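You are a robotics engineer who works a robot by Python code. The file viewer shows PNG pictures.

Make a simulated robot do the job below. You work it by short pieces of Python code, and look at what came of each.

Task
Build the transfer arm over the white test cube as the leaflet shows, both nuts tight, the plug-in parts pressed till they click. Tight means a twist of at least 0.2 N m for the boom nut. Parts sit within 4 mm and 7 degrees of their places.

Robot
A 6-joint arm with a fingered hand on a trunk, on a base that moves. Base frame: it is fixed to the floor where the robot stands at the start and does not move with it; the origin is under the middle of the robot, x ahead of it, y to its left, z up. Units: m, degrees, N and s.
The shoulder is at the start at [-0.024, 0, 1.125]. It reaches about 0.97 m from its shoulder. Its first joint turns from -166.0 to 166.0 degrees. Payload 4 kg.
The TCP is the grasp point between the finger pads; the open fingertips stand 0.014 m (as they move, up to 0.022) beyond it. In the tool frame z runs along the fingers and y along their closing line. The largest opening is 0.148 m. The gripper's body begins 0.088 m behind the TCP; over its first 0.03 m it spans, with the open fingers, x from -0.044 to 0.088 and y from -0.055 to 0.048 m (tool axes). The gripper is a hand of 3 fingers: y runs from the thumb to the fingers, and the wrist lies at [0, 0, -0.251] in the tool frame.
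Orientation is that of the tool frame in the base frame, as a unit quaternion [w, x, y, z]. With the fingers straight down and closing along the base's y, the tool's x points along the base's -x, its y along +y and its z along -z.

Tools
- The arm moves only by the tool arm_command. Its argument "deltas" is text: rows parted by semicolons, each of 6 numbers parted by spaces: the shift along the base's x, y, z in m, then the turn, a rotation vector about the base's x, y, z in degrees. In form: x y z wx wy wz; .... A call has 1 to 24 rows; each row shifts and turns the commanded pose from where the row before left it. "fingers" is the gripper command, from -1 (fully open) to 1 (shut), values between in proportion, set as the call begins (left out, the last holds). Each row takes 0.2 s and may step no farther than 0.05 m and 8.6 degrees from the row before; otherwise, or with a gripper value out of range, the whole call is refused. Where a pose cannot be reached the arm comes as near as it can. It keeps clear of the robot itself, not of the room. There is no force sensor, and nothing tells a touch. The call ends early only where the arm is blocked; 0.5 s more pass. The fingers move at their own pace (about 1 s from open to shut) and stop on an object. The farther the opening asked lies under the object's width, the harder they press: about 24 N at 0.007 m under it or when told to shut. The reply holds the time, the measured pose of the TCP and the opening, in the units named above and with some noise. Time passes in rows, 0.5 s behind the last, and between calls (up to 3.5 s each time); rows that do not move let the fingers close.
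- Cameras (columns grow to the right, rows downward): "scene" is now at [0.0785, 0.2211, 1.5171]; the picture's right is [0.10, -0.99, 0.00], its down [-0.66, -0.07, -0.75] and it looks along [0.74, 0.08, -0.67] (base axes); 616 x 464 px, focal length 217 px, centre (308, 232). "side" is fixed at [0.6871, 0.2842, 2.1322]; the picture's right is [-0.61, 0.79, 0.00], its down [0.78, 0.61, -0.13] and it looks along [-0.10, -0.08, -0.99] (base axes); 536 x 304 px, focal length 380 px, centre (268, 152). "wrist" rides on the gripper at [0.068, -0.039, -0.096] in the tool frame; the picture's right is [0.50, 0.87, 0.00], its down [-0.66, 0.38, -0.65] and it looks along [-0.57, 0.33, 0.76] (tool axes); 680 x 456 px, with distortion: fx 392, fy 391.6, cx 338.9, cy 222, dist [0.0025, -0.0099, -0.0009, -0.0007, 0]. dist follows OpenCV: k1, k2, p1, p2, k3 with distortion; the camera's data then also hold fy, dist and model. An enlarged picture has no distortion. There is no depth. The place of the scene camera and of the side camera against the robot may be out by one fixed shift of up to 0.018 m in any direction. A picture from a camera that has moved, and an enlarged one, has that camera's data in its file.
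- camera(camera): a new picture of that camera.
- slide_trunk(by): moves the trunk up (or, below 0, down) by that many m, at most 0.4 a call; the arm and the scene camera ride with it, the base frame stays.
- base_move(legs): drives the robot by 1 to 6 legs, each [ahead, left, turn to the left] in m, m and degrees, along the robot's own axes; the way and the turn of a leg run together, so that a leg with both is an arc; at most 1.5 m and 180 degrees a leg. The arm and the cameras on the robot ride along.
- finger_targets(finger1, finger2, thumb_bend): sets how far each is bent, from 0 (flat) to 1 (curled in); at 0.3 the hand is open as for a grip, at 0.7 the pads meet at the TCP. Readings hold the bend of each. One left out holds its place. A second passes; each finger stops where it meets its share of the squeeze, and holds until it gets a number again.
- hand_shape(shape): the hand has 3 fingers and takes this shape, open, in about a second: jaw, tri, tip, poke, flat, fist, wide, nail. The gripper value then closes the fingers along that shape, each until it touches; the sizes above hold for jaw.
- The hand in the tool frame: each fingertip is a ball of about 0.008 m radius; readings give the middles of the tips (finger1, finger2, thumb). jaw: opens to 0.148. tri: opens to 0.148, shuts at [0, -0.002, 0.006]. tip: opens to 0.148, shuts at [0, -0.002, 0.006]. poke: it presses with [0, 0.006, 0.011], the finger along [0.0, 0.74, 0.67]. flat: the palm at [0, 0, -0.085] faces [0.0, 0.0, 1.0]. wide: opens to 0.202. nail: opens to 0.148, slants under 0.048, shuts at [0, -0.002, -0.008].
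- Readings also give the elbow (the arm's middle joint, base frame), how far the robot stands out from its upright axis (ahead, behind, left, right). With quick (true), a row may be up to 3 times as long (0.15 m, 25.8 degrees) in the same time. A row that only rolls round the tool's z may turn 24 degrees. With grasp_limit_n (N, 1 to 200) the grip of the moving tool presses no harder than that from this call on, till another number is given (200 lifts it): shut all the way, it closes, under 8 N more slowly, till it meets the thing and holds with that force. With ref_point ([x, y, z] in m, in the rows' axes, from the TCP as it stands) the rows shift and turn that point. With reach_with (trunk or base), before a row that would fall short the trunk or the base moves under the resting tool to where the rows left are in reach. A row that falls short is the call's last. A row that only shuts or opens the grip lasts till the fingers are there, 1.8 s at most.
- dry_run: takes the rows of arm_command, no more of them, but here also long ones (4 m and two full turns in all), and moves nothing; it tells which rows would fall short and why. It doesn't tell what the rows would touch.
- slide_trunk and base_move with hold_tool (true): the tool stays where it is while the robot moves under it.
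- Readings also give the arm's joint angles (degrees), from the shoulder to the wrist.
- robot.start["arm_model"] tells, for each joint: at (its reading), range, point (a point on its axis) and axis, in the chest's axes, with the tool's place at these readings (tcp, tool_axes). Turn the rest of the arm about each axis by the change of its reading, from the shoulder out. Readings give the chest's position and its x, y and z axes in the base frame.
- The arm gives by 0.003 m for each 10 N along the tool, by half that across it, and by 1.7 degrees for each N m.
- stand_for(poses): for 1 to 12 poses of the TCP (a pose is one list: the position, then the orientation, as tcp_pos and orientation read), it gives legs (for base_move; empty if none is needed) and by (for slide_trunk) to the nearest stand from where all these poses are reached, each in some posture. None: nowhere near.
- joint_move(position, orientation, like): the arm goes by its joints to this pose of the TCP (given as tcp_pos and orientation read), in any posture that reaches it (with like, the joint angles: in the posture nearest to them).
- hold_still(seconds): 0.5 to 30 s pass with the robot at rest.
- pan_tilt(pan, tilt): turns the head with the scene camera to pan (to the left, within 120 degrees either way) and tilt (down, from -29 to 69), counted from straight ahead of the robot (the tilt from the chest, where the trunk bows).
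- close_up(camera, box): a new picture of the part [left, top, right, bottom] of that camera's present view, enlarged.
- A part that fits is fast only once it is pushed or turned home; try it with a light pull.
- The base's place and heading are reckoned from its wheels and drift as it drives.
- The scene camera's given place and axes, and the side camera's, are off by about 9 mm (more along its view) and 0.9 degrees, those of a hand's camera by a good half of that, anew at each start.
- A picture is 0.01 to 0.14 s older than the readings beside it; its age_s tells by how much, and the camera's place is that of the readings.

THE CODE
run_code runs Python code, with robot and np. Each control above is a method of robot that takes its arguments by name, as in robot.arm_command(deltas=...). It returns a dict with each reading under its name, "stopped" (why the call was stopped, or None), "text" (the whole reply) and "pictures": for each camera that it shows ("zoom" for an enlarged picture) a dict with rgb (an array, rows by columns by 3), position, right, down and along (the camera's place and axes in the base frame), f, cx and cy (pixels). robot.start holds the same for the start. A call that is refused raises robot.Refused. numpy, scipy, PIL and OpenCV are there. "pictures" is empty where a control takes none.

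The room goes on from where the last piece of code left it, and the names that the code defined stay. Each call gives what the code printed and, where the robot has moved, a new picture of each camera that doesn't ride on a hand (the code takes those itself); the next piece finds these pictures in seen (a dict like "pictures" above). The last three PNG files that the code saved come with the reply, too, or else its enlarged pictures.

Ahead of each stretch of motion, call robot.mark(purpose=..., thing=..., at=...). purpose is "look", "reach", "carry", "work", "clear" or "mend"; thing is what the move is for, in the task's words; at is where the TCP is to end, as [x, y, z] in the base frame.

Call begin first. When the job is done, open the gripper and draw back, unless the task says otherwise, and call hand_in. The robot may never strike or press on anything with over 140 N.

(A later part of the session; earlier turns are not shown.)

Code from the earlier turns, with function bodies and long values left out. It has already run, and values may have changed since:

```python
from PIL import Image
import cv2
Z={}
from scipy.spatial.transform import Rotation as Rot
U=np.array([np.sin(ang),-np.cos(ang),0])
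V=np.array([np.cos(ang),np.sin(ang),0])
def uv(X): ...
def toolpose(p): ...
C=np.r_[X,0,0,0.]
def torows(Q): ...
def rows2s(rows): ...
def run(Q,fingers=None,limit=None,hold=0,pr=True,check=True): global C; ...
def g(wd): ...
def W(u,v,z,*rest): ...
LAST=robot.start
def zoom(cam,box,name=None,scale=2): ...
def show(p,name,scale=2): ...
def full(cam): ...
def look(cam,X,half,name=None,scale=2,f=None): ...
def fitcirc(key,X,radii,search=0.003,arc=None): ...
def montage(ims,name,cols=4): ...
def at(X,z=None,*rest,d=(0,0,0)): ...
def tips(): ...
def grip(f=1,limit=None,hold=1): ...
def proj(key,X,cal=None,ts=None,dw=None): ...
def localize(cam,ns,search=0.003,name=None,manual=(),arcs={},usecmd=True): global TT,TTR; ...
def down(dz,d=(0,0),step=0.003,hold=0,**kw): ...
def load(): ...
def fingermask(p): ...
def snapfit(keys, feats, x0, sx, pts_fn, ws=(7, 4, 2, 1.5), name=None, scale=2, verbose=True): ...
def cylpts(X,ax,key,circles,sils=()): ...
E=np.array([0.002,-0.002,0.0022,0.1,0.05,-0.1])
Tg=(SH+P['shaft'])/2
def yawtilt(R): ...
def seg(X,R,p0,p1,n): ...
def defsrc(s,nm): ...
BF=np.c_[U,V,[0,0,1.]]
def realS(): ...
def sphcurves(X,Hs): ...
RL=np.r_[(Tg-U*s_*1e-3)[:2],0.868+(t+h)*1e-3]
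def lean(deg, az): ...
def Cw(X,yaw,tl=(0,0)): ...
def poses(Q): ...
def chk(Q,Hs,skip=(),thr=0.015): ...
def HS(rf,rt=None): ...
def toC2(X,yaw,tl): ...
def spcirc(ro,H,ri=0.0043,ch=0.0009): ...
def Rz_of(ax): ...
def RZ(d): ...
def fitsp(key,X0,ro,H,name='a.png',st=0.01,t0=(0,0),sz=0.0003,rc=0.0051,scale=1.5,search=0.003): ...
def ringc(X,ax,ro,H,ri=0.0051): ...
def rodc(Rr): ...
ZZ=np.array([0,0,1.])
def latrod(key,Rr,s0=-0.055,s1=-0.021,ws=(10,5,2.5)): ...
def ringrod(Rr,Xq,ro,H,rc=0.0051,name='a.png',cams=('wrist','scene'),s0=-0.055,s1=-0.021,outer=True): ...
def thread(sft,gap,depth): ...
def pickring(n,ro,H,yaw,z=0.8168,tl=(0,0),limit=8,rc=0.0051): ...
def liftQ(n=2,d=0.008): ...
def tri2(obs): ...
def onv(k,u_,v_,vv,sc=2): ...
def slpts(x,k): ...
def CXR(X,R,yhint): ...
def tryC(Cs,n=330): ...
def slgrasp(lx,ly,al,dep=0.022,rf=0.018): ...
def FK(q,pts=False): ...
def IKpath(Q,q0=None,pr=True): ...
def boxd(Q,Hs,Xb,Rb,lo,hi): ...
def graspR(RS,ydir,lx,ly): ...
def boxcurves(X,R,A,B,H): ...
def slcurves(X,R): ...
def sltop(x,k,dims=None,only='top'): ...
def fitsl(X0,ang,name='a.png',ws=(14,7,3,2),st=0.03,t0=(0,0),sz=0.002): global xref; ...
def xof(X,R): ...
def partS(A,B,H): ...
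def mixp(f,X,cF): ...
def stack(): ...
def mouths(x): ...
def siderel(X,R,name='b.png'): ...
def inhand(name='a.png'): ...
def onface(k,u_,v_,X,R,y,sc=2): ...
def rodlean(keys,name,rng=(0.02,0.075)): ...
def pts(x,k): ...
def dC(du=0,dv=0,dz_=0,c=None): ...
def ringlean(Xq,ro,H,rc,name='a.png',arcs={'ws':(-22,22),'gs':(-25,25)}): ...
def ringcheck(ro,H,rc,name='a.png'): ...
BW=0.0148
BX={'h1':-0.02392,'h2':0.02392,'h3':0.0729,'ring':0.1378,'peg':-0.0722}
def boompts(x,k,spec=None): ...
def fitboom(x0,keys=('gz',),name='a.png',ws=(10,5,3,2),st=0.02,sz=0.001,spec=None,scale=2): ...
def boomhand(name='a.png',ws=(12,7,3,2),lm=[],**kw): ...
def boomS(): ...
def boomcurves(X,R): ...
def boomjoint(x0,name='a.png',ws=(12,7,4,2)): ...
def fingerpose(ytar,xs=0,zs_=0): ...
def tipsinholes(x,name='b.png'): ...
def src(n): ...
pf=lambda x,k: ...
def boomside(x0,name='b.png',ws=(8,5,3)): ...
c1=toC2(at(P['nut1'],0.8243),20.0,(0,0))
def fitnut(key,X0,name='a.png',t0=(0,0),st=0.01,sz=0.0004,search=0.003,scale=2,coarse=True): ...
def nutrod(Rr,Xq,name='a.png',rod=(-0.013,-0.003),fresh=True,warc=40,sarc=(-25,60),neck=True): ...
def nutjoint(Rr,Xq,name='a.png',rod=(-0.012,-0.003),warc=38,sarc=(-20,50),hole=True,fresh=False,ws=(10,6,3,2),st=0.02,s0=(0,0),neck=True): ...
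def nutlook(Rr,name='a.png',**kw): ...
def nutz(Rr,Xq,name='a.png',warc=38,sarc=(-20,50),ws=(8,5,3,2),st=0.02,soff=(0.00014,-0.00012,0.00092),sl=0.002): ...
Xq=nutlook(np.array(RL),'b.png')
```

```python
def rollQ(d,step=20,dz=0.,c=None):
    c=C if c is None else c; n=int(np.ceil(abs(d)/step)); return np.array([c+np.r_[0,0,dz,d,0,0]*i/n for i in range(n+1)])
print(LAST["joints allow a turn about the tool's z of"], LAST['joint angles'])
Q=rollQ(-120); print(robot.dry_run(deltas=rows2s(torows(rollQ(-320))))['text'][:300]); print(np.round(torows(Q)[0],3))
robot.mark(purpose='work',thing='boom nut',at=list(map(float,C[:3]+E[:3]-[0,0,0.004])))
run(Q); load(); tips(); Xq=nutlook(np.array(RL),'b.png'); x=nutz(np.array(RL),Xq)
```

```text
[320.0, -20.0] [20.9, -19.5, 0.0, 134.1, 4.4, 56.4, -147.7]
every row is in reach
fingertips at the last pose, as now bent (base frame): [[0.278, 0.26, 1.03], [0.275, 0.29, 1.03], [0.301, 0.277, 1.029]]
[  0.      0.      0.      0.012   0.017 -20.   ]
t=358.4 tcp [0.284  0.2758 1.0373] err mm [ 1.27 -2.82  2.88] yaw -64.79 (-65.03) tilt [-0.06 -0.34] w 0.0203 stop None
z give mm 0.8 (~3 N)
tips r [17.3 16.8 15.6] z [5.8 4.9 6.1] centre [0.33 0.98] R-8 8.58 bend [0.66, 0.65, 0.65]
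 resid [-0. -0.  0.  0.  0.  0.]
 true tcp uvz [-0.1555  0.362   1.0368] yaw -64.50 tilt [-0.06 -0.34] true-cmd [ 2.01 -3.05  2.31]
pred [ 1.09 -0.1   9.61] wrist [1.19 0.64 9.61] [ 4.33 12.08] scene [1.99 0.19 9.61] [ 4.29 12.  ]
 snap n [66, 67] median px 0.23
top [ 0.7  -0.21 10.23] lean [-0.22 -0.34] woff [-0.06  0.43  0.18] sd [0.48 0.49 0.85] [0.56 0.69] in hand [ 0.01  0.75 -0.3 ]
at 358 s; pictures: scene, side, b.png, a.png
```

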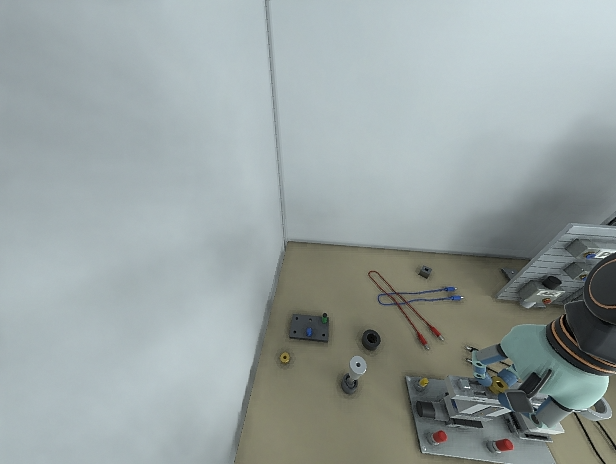

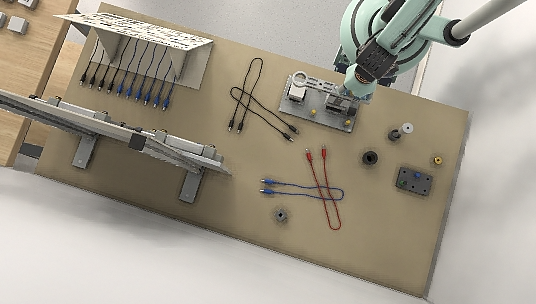

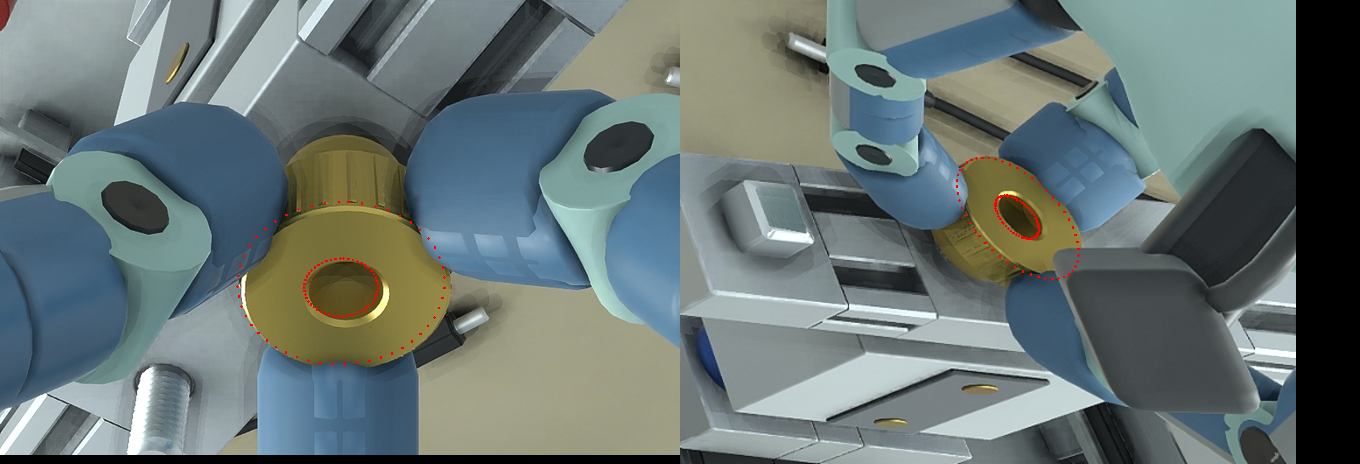

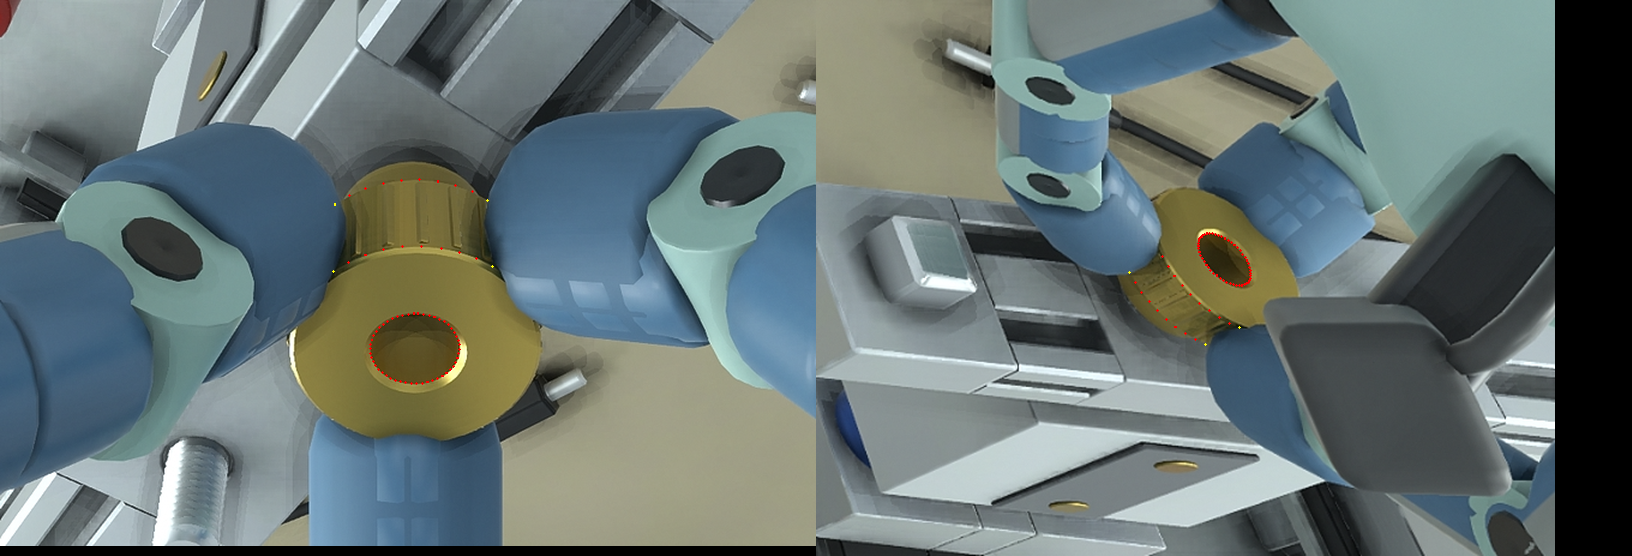

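```python
down(0.0006,d=(-0.0003,0)) if False else None
Q=rollQ(-192,step=22); run(Q); load(); tips(); print(LAST["joints allow a turn about the tool's z of"]); Xq=nutlook(np.array(RL),'b.png'); x=nutz(np.array(RL),Xq)
```

```text
t=360.6 tcp [0.2842 0.2758 1.0374] err mm [ 1.44 -2.77  2.93] yaw -256.70 (-257.03) tilt [ 0.11 -0.04] w 0.0201 stop None
z give mm 0.6 (~2 N)
tips r [17.3 16.8 15.6] z [5.8 4.9 6.1] centre [0.33 0.98] R-8 8.58 bend [0.65, 0.65, 0.65]
[0.0, -330.0]
 resid [ 0.  0. -0.  0.  0.  0.]
 true tcp uvz [-0.1559  0.3625  1.0366] yaw 103.59 tilt [ 0.11 -0.04] true-cmd [ 2.38 -2.49  2.18]
pred [-0.14 -0.32  9.48] wrist [-0.28 -0.96  9.48] [ 4.29 12.  ] scene [ 0.58 -0.2   9.48] [ 4.37 11.84]
 snap n [67, 7] median px 0.22
top [-0.53 -0.59  9.77] lean [ 0.4 -0. ] woff [ 0.7  -0.18  0.27] sd [0.55 0.64 1.02] [0.56 0.75] in hand [-0.04  0.79 -0.07]
at 361 s; pictures: scene, side, b.png, a.png
```

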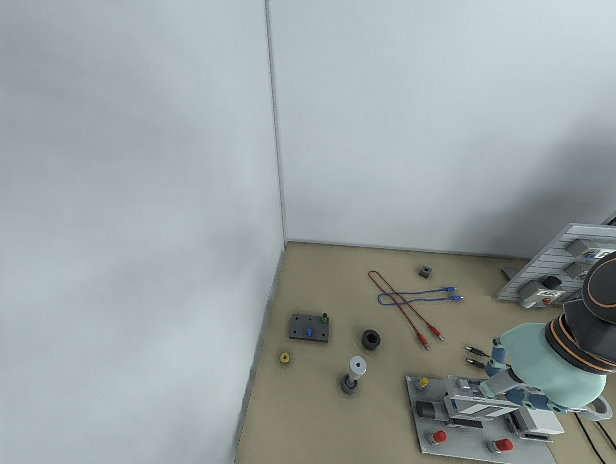

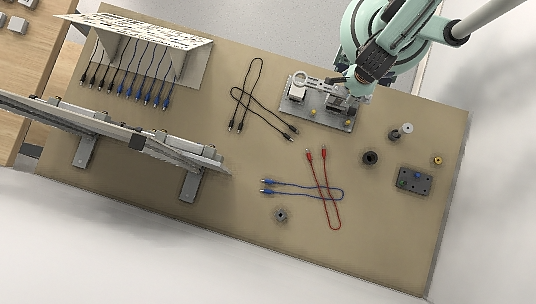

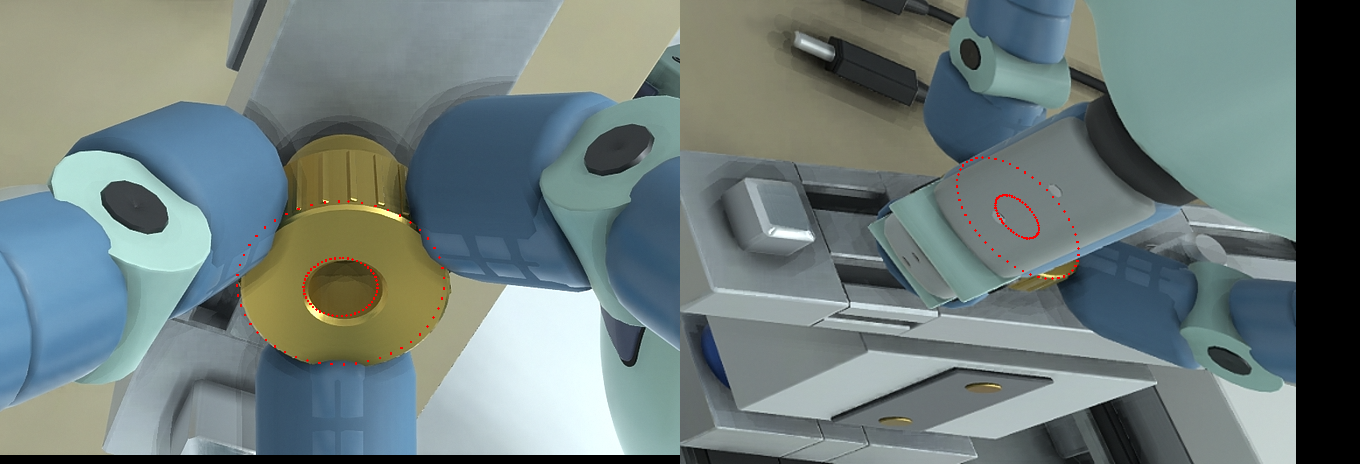

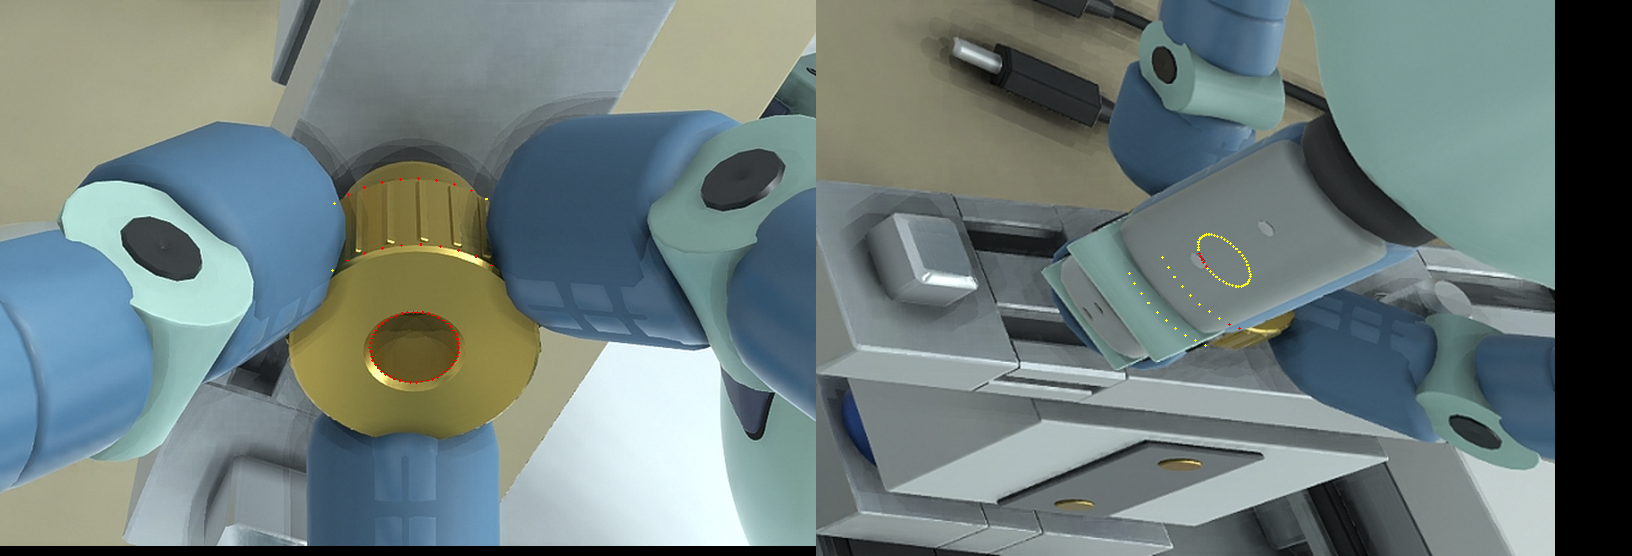

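```python
def windback(yaw,dz=0.,w=0.032,d=(0,0)):
    Q=rollQ(yaw-C[3],step=23.5); Q=np.vstack([C,Q])
    if dz or any(d): Q=np.vstack([Q,dC(d[0],d[1],dz,Q[-1])])
    return run(Q,fingers=g(w))
windback(58,-0.0006,d=(-0.0002,0.0002)); tips()
localize('wrist',[]); Xn=np.array(RL)+[0,0,0.0097]
Z['ws']=look('wrist',Xn-[0,0,0.012],0.028); Z['gs']=look('scene',Xn-[0,0,0.012],0.03); x=nutz(np.array(RL),Xn,sl=0.0003)
```

```text
t=364.7 tcp [0.2846 0.2753 1.0368] err mm [ 1.8  -3.61  2.97] yaw 58.30 (58.00) tilt [0.24 0.14] w 0.033 stop None
tips r [24.4 23.7 24.1] z [5.8 5.6 6. ] centre [ 0.42 -0.05] R-8 16.07 bend [0.61, 0.62, 0.61]
 resid [ 0. -0.  0.  0.  0.  0.]
 true tcp uvz [-0.1553  0.3624  1.0353] yaw 58.58 tilt [0.24 0.14] true-cmd [ 2.36 -3.3   1.42]
 snap n [70, 70] median px 0.24
top [-0.01 -0.12 10.12] lean [ 0.33 -0.5 ] woff [ 0.14 -0.42  0.51] sd [0.28 0.29 0.51] [0.39 0.58] in hand [-0.09  0.86 -2.  ]
at 365 s; pictures: scene, side, a.png
```

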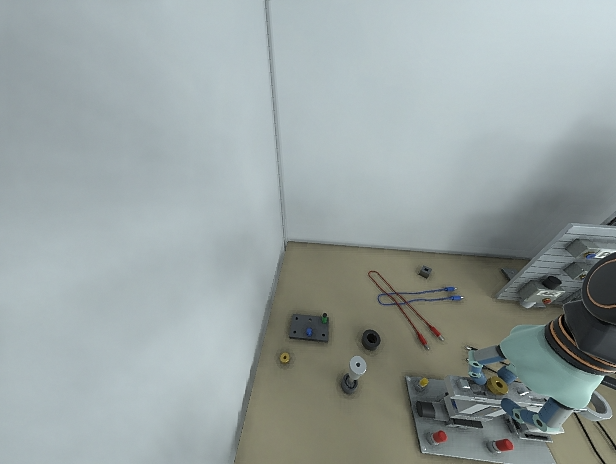

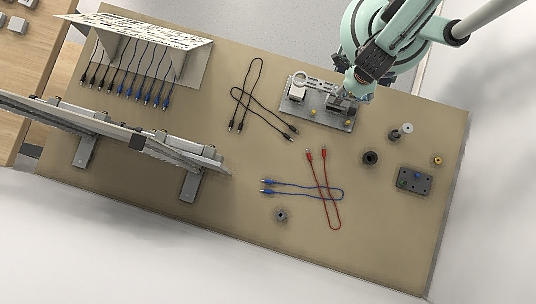

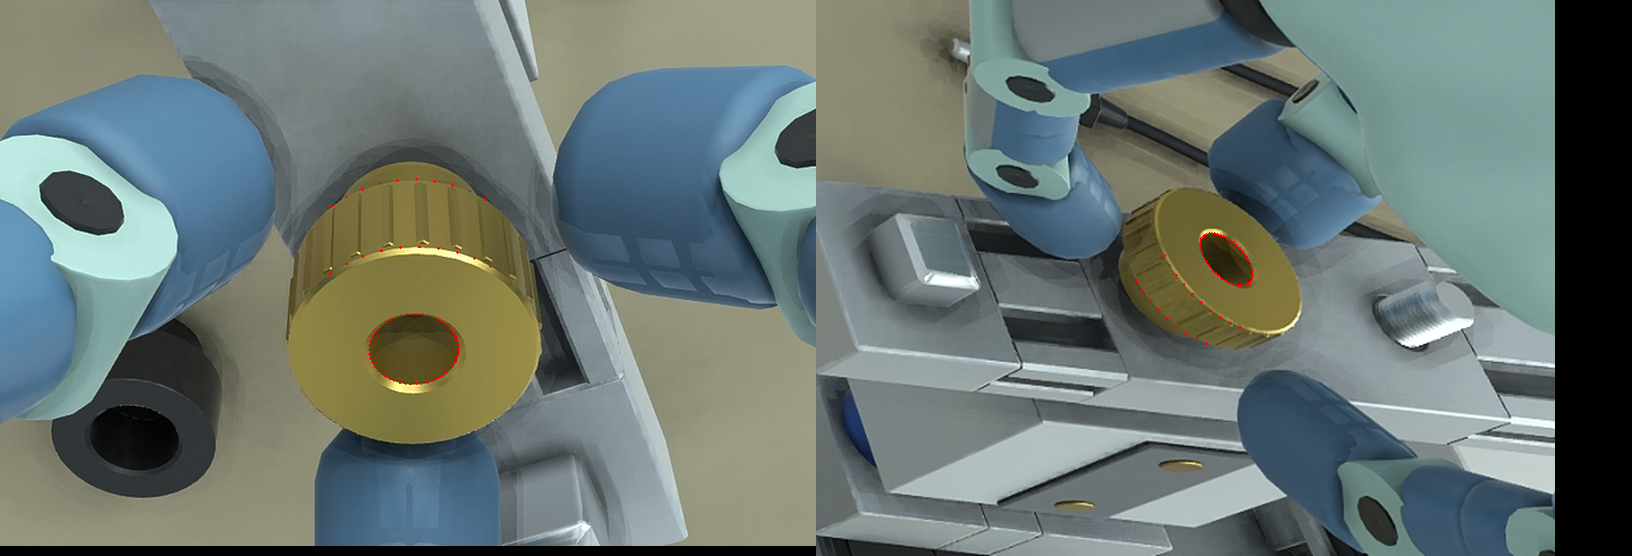

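```python
def nutboom(Rr,z0=0.010,name='a.png',tag=None):
    localize('wrist',[]); Xn=np.array(Rr)+[0,0,z0]
    Z['ws']=look('wrist',Xn-[0,0,0.012],0.036); Z['gs']=look('scene',np.array(Rr)+[0,0,-0.002],0.03)
    for k in ('ws','gs'): Z[k]['_m']=fingermask(Z[k])
    if tag: Z[tag+'w']=Z['ws']; Z[tag+'s']=Z['gs']
    w_=BW*1e3
    def pts(x,k):
        off=x[3:6] if k=='ws' else x[6:9]; X=x[:3]+off
        aa=(-38,38) if k=='ws' else (-20,50)
        L=cylpts(X,ZZ,k,[(0,0.00425,0,355),(0,0.0118,*aa),(-0.011,0.012,*aa)])
        R=RZ(np.degrees(x[9]))@BF; Xb=np.array(at(Tg,1.011))+off
        if k=='gs': L+=[seg(Xb,R,(-84,-w_,0),(-5,-w_,0),20),seg(Xb,R,(-84,w_,0),(-45,w_,0),10)]+cylpts(Xb+R[:,0]*BX['h2' if Rr@U<Tg@U else 'h1'],ZZ,k,[(0,0.0046,-80,80)])
        return L
    x,sd=snapfit(['ws','gs'],None,np.r_[Xn,np.zeros(3),W(0.00014,-0.00012,0.00092),0],[.0002,.0002,.003]+[.001]*6+[.01],pts,ws=(8,5,3,2),name=name,scale=1.2)
    print('top',np.round(uv(x[:3]-Rr)*1e3,2),'offs',np.round(uv(x[3:6])*1e3,2),np.round(uv(x[6:9])*1e3,2),'ang %.2f'%np.degrees(x[9]),'sd',np.round(sd[:3]*1e3,2)); return x
x=nutboom(np.array(RL),tag='n0')
Z['t']=look('wrist',np.array(RL)+[0,0,-0.008],0.012,'b.png',2)
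```

```text
resid [ 0. -0.  0.  0.  0.  0.]
 true tcp uvz [-0.1553  0.3624  1.0353] yaw 58.58 tilt [0.24 0.14] true-cmd [ 2.36 -3.3   1.42]
 snap n [70, 116] median px 0.25
top [-0.2  -0.58 10.01] offs [ 0.5  -0.05  0.84] [0.78 0.51 0.4 ] ang 0.13 sd [0.24 0.21 0.4 ]
at 365 s; pictures: a.png, b.png
```

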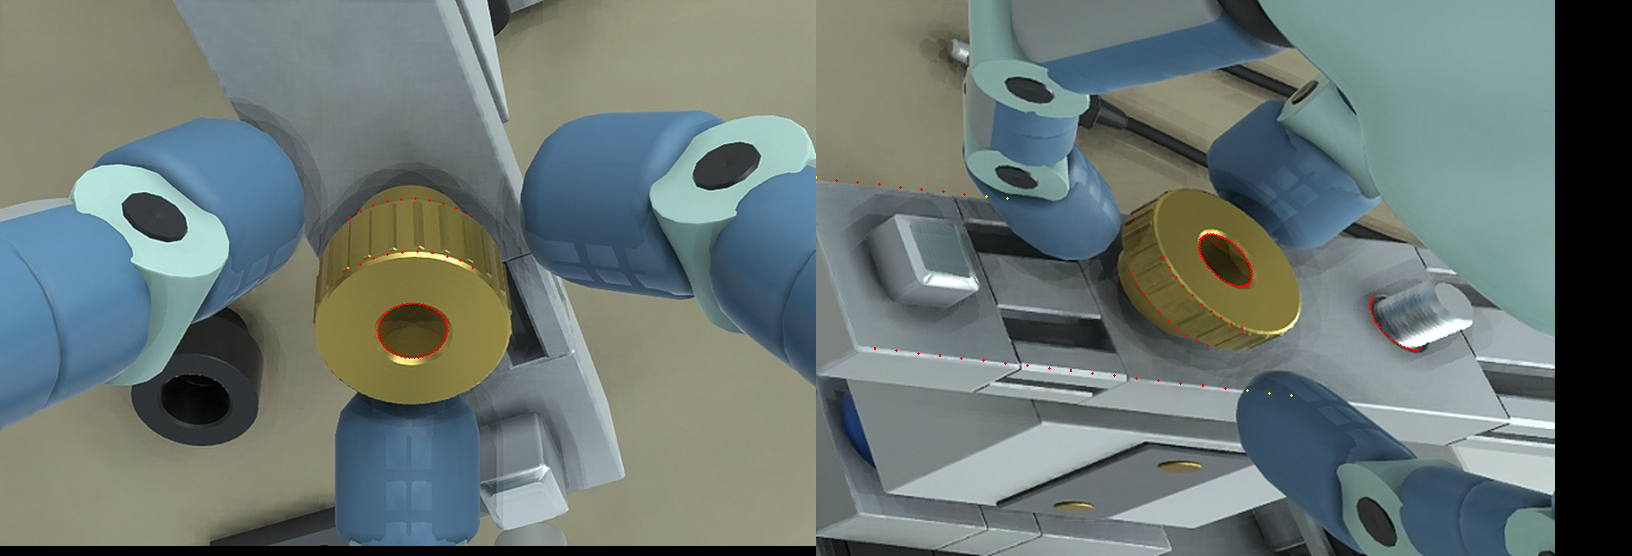

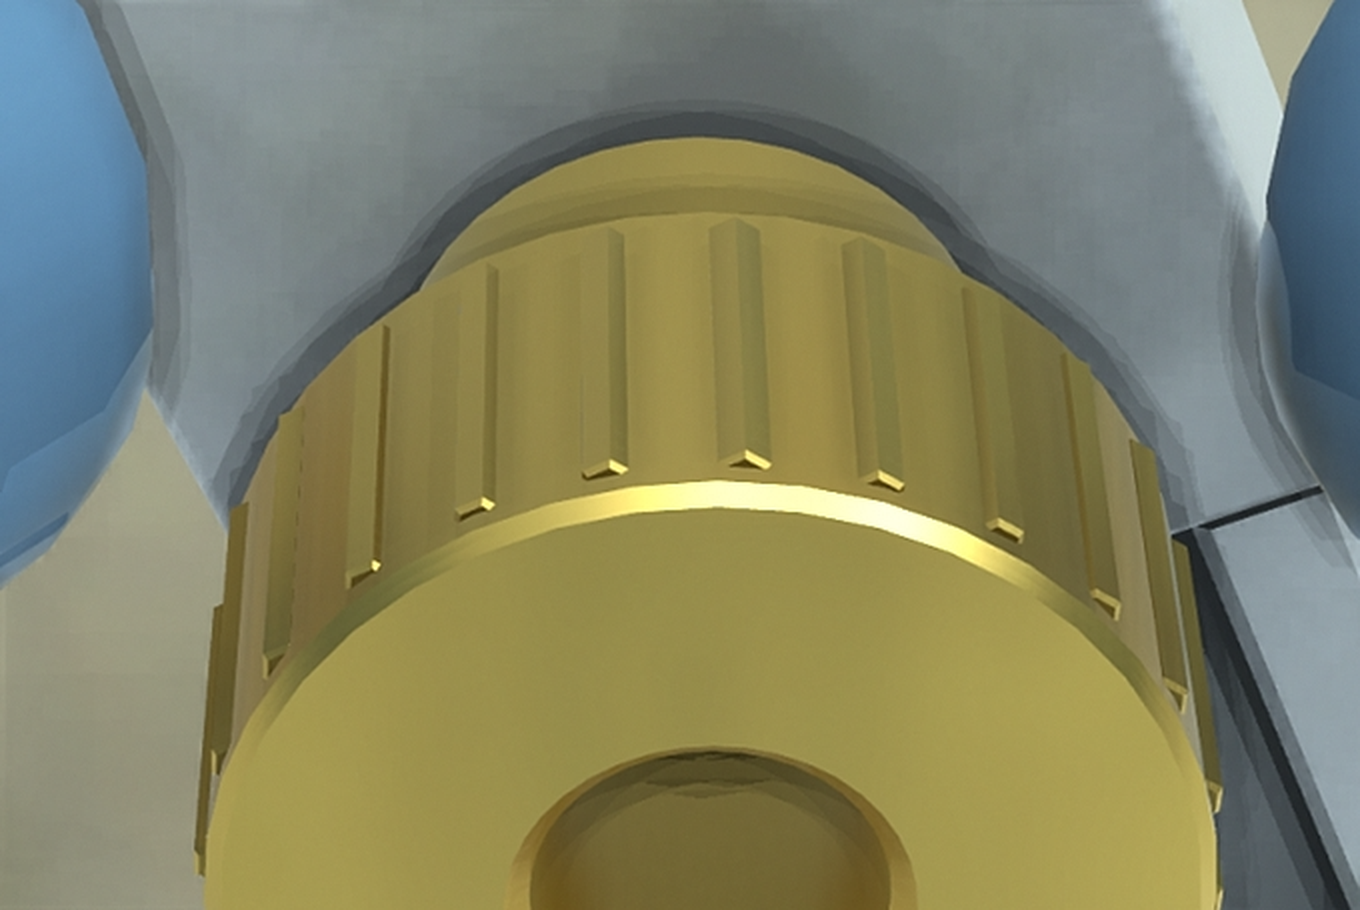

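```python
def reldisp(k0,k1,Rr,name='b.png',z=0.010):
    # image shift of the nut's bore against the boom, between two scene pictures
    out=[]
    for k in (k0,k1):
        c,r=fitcirc(k,np.array(Rr)+[0,0,z],[0.00425],0.003)
        pf=lambda x,kk: cylpts(c+x[0]*U+x[1]*V,ZZ,kk,[(0,0.00425,0,355)]); Z[k].setdefault('_m',np.zeros(Z[k]['rgb'].shape[:2],np.uint8))
        x,sd=snapfit([k],None,[0,0],[.001,.001],pf,ws=(3,2),verbose=False); out.append(proj(k,c+x[0]*U+x[1]*V))
    Xp=np.array(at(Tg,1.016))+U*BX['peg']; q=proj(k0,Xp).astype(int); G=[cv2.cvtColor(Z[k]['rgb'],cv2.COLOR_RGB2GRAY).astype(np.float32) for k in (k0,k1)]
    x0=max(q[0]-60,8); y0=max(q[1]-55,8); T=G[0][y0:y0+130,x0:x0+120]; M=cv2.matchTemplate(G[1][y0-8:y0+138,x0-8:x0+128],T,cv2.TM_CCOEFF_NORMED); j,i=np.unravel_index(M.argmax(),M.shape)
    sp=lambda m: 0.5*(m[0]-m[2])/(m[0]-2*m[1]+m[2]); sh=np.array([i-8+sp(M[j,i-1:i+2]),j-8+sp(M[j-1:j+2,i])])
    e=proj(k0,np.array(Rr)+[0,0,z+0.001])-proj(k0,np.array(Rr)+[0,0,z]); d=out[1]-out[0]
    print('nut px',np.round(d,2),'boom px',np.round(sh,2),'px/mm',np.round(e,2),'dz mm %.2f (abs %.2f)'%((d-sh)@e/(e@e),d@e/(e@e)))
    montage([Image.fromarray(Z[k]['rgb']) for k in (k0,k1)],name,2)
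import cv2
grip(1,12,1); 
Q=np.vstack([C,rollQ(-240,22,c=dC(0,0,-0.0014))]); run(Q); load(); tips()
Z['n1s']=look('scene',np.array(RL)+[0,0,-0.002],0.03); reldisp('n0s','n1s',RL)
Z['t']=look('wrist',np.array(RL)+[0,0,-0.002],0.025,'a.png',2)
```

```text
t=365.8 tcp [0.2846 0.2745 1.0346] err mm [ 1.77 -4.38  0.72] yaw 58.11 (58.00) tilt [0.2  0.14] w 0.0201 stop None
tips r [16.7 18.8 17.7] z [6.4 5.7 6.7] centre [-1.23  0.02] R-8 9.77 bend [0.65, 0.65, 0.65]
t=368.7 tcp [0.2852 0.2762 1.034 ] err mm [ 2.39 -2.68  1.57] yaw -182.16 (-182.00) tilt [0.11 0.32] w 0.0208 stop None
z give mm -0.7 (~-2 N)
tips r [17.9 18.6 15.4] z [5.  4.5 5. ] centre [-0.4   1.98] R-8 9.38 bend [0.65, 0.65, 0.65]
nut px [1.59 1.51] boom px [ 1.74 -4.81] px/mm [ 2.54 -1.27] dz mm -1.04 (abs 0.26)
at 369 s; pictures: scene, side, b.png, a.png
```

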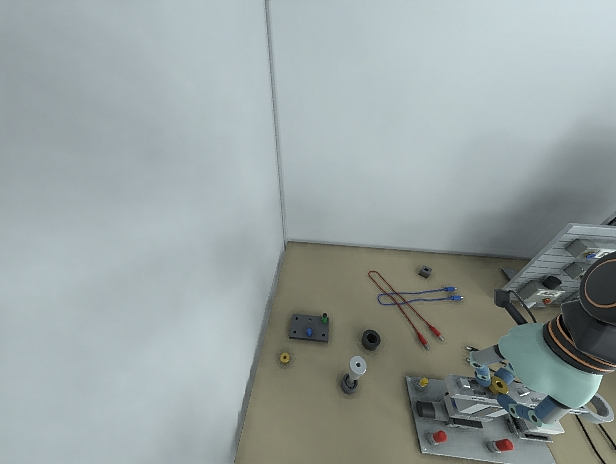

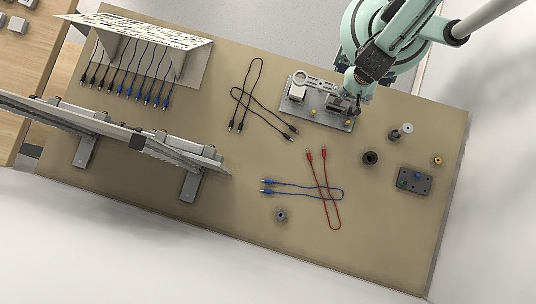

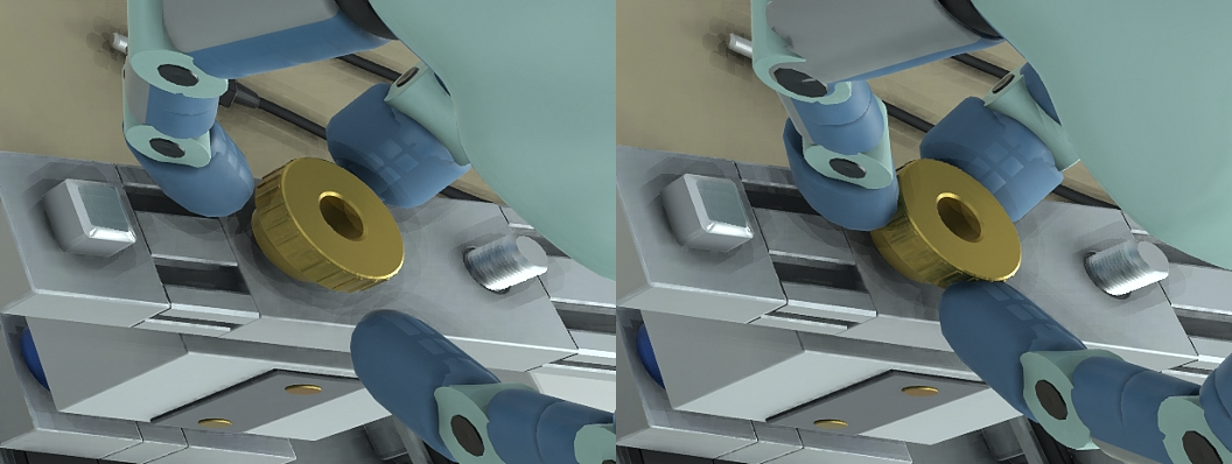

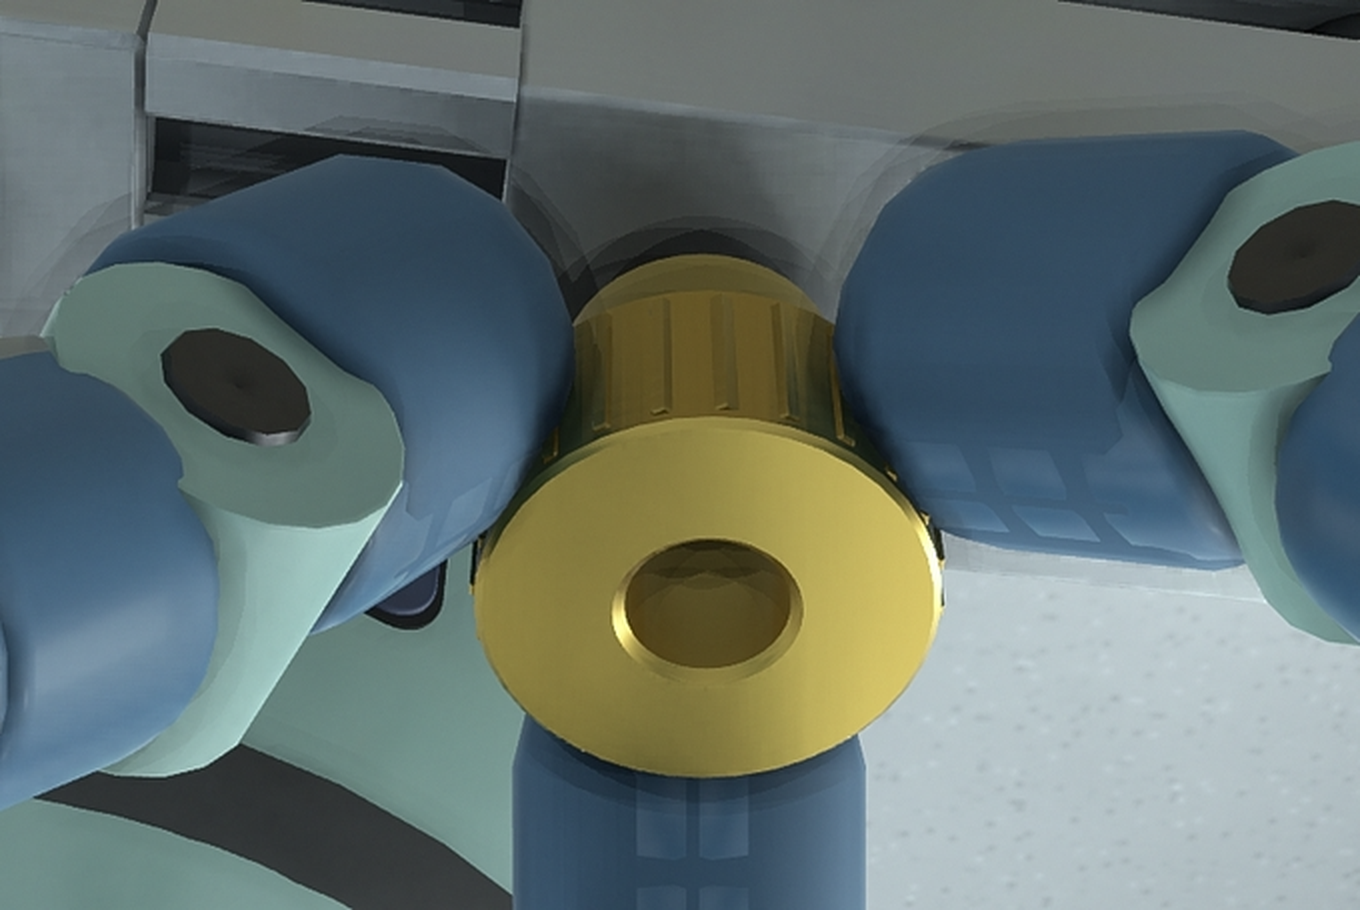

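```python
run(rollQ(-257-C[3],22)); load(); tips(); Z['t']=look('wrist',np.array(RL)+[0,0,-0.002],0.025,'a.png',1)
windback(58,0.0012,d=(0.0,0.0)); 
Z['n2s']=look('scene',np.array(RL)+[0,0,-0.002],0.03); reldisp('n0s','n2s',RL)
x=nutboom(np.array(RL),z0=0.009,tag='n2',name='c.png')
```

```text
t=370.5 tcp [0.2845 0.2754 1.0348] err mm [ 1.66 -3.44  2.32] yaw -256.78 (-257.00) tilt [0.11 0.17] w 0.0209 stop None
z give mm -0.3 (~-1 N)
tips r [16.3 18.6 15.4] z [5.3 4.5 5. ] centre [-1.33  1.37] R-8 8.81 bend [0.66, 0.65, 0.65]
t=375.1 tcp [0.2853 0.2755 1.0355] err mm [ 2.48 -3.31  1.81] yaw 57.90 (58.00) tilt [ 0.55 -0.06] w 0.0327 stop None
nut px [-4.57 -0.68] boom px [-3.07 -5.82] px/mm [ 2.54 -1.27] dz mm -1.28 (abs -1.33)
 resid [0. 0. 0. 0. 0. 0.]
 true tcp uvz [-0.1558  0.3625  1.0352] yaw 58.19 tilt [ 0.55 -0.06] true-cmd [ 2.24 -2.81  1.52]
 snap n [70, 116] median px 0.24
top [ 0.03 -0.08  8.64] offs [0.68 0.6  0.56] [0.34 0.39 0.72] ang -0.27 sd [0.23 0.24 0.43]
at 375 s; pictures: scene, side, a.png, b.png, c.png
```

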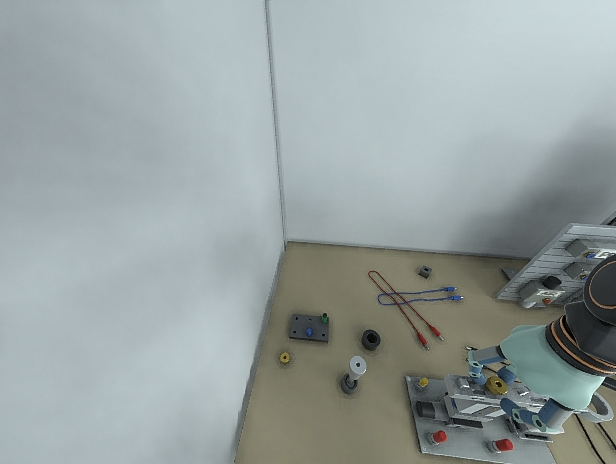

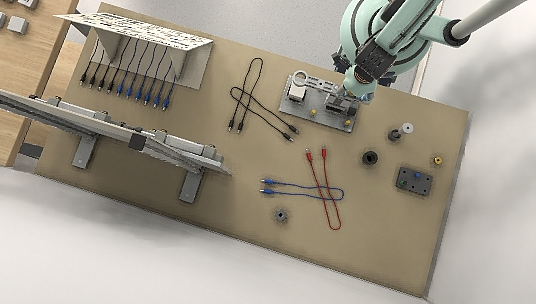

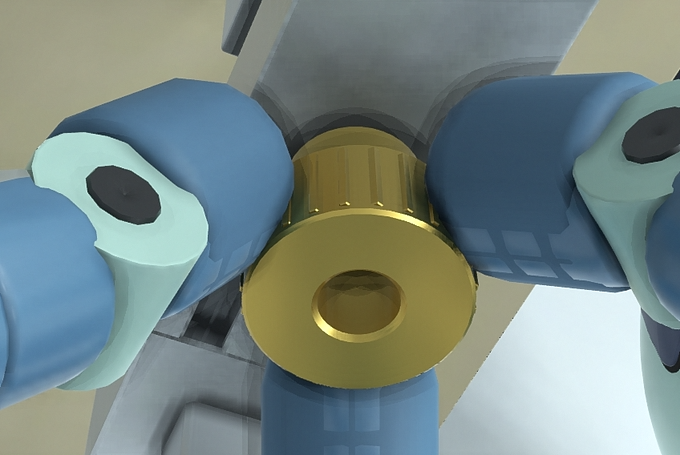

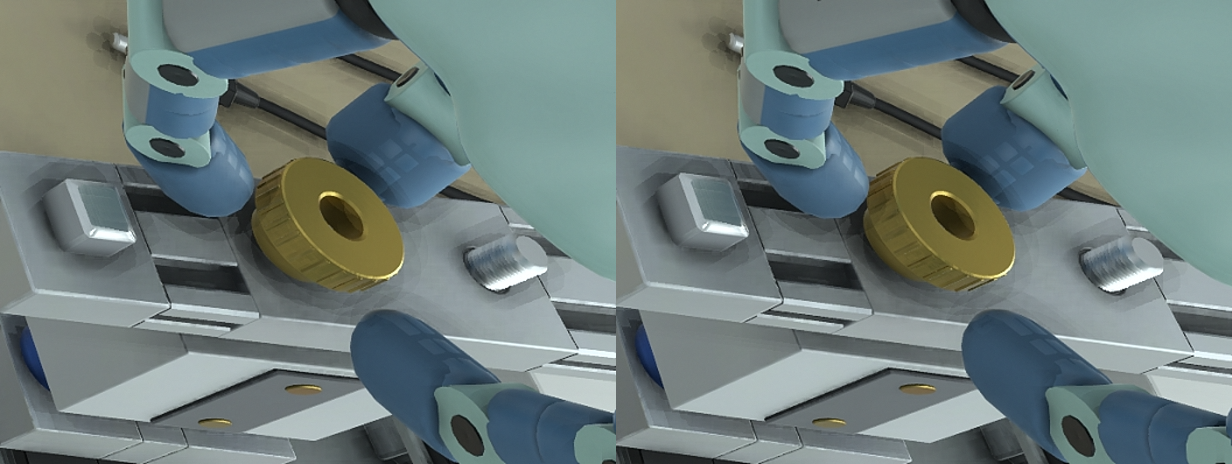

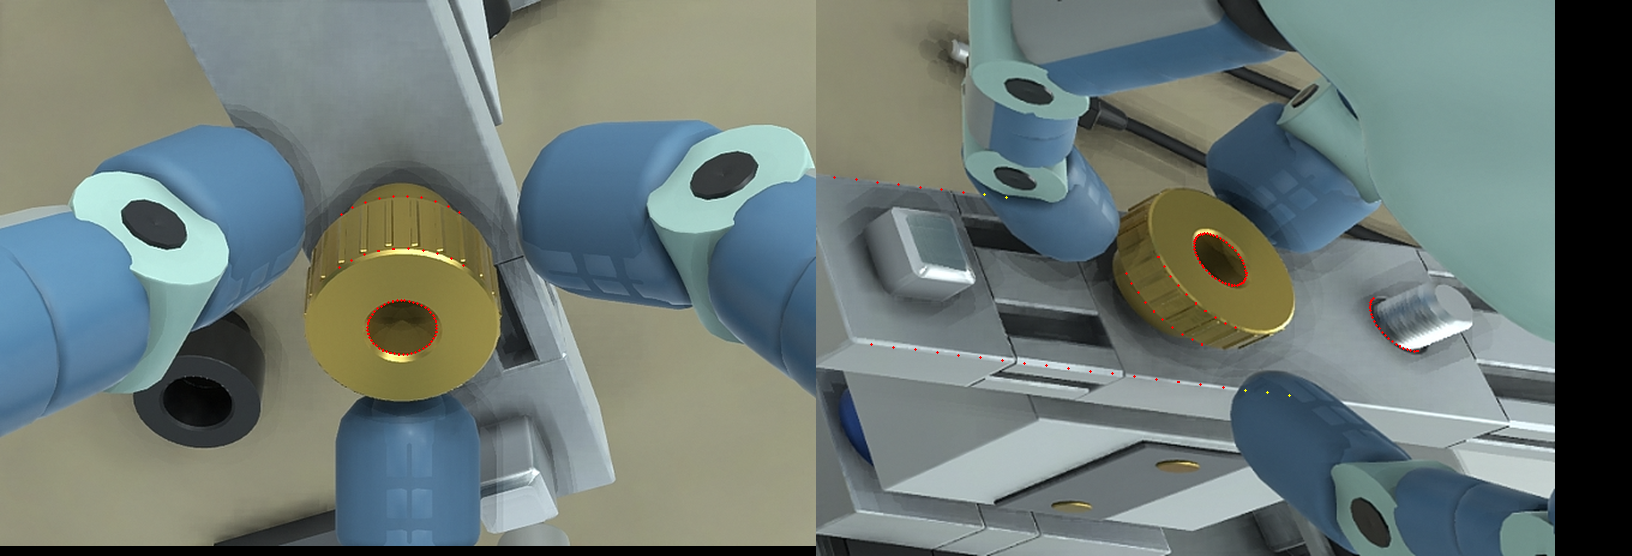

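```python
def yawerr(n=8):
    ys=[]
    for i in range(n):
        r=robot.camera(camera='side'); q=r['orientation']; y,t_=yawtilt(Rot.from_quat([q[1],q[2],q[3],q[0]]).as_matrix()); ys.append([(y-C[3]+180)%360-180,r['tcp_pos'][2]-C[2]])
    ys=np.array(ys); print('yaw err %.3f sd %.3f; z err %.2f sd %.2f'%(ys[:,0].mean(),ys[:,0].std(),ys[:,1].mean()*1e3,ys[:,1].std()*1e3)); return ys.mean(0)
def ribshot(key):
    Z[key]=zoom('wrist',[339-90,200-60,339+90,200+60]) if False else look('wrist',np.array(toolpose(full('wrist'))[0]*0)+TT,0.02)
def wshot(key): Z[key]=zoom('wrist',[239,150,439,284])
yawerr()
c1=dC(-0.0002,0.0002,0.0003); run(np.array([C,c1,c1]),fingers=1,limit=12); tips(); wshot('r0'); yawerr()
run(rollQ(-257-C[3],22)); load(); tips(); wshot('r1'); yawerr()
montage([Image.fromarray(Z[k]['rgb']) for k in ('r0','r1')],'a.png',2)
```

```text
Traceback (most recent call last):
  File "code275", line 9, in <module>
    yawerr()
    ~~~~~~^^
  File "code275", line 4, in yawerr
    r=robot.camera(camera='side'); q=r['orientation']; y,t_=yawtilt(Rot.from_quat([q[1],q[2],q[3],q[0]]).as_matrix()); ys.append([(y-C[3]+180)%360-180,r['tcp_pos'][2]-C[2]])
                                     ~^^^^^^^^^^^^^^^
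KeyError: 'orientation'
at 375 s; pictures: none, as the robot has not moved
```

```python
def yawerr(n=8):
    ys=[]
    for i in range(n):
        X0,R_=toolpose(full('wrist')); y,t_=yawtilt(R_); ys.append([(y-C[3]+180)%360-180,X0[2]-C[2]])
    ys=np.array(ys); print('yaw err %.3f sd %.3f; z err %.2f sd %.2f'%(ys[:,0].mean(),ys[:,0].std(),ys[:,1].mean()*1e3,ys[:,1].std()*1e3)); return ys.mean(0)
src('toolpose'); yawerr(4); wshot('r0'); print(Z['r0']['rgb'].shape); show('r0','a.png')
```

```text
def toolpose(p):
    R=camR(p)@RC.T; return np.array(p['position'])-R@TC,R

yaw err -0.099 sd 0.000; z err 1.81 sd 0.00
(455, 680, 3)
at 375 s; pictures: a.png
```

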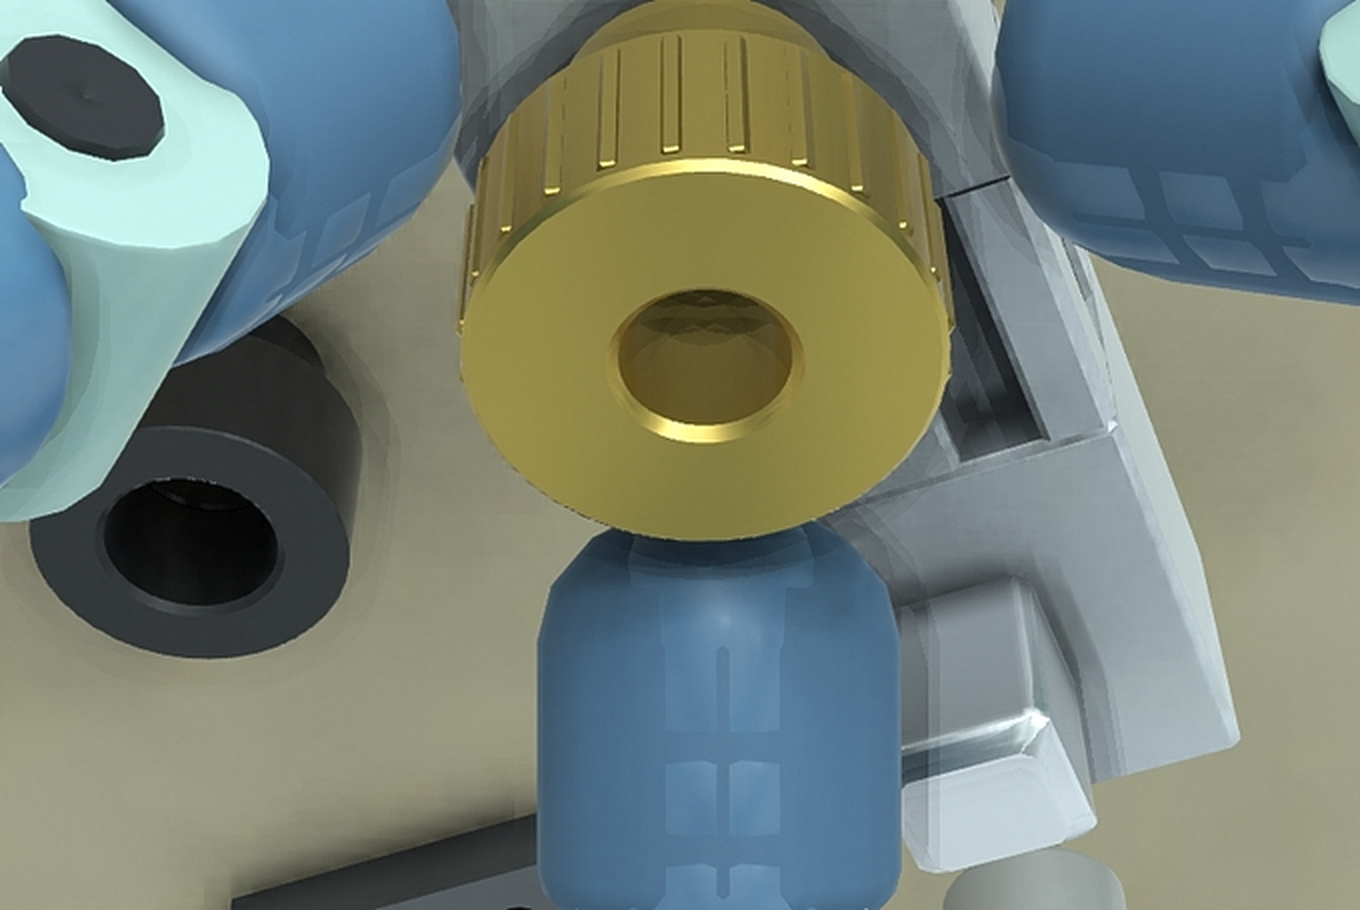

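```python
def wshot(key): Z[key]=zoom('wrist',[229,110,449,258])
c1=dC(-0.0002,0.0002,0.0003); run(np.array([C,c1,c1]),fingers=1,limit=12); tips(); wshot('r0')
run(rollQ(-257-C[3],22)); load(); tips(); wshot('r1')
montage([Image.fromarray(Z[k]['rgb']) for k in ('r0','r1')],'a.png',2)
```

```text
t=376.4 tcp [0.2842 0.2761 1.0356] err mm [ 1.28 -3.07  1.64] yaw 57.88 (58.00) tilt [0.43 0.01] w 0.0199 stop None
tips r [17.  17.3 17.1] z [6.2 4.8 6.3] centre [-0.18  0.03] R-8 9.14 bend [0.66, 0.65, 0.65]
t=379.9 tcp [0.2857 0.2771 1.0347] err mm [ 2.77 -2.07  0.78] yaw -257.09 (-257.00) tilt [0.13 0.1 ] w 0.0198 stop None
z give mm -2.0 (~-7 N)
tips r [17.  17.3 17.1] z [6.2 4.8 6.3] centre [-0.18  0.03] R-8 9.14 bend [0.65, 0.65, 0.65]
at 380 s; pictures: scene, side, a.png
```

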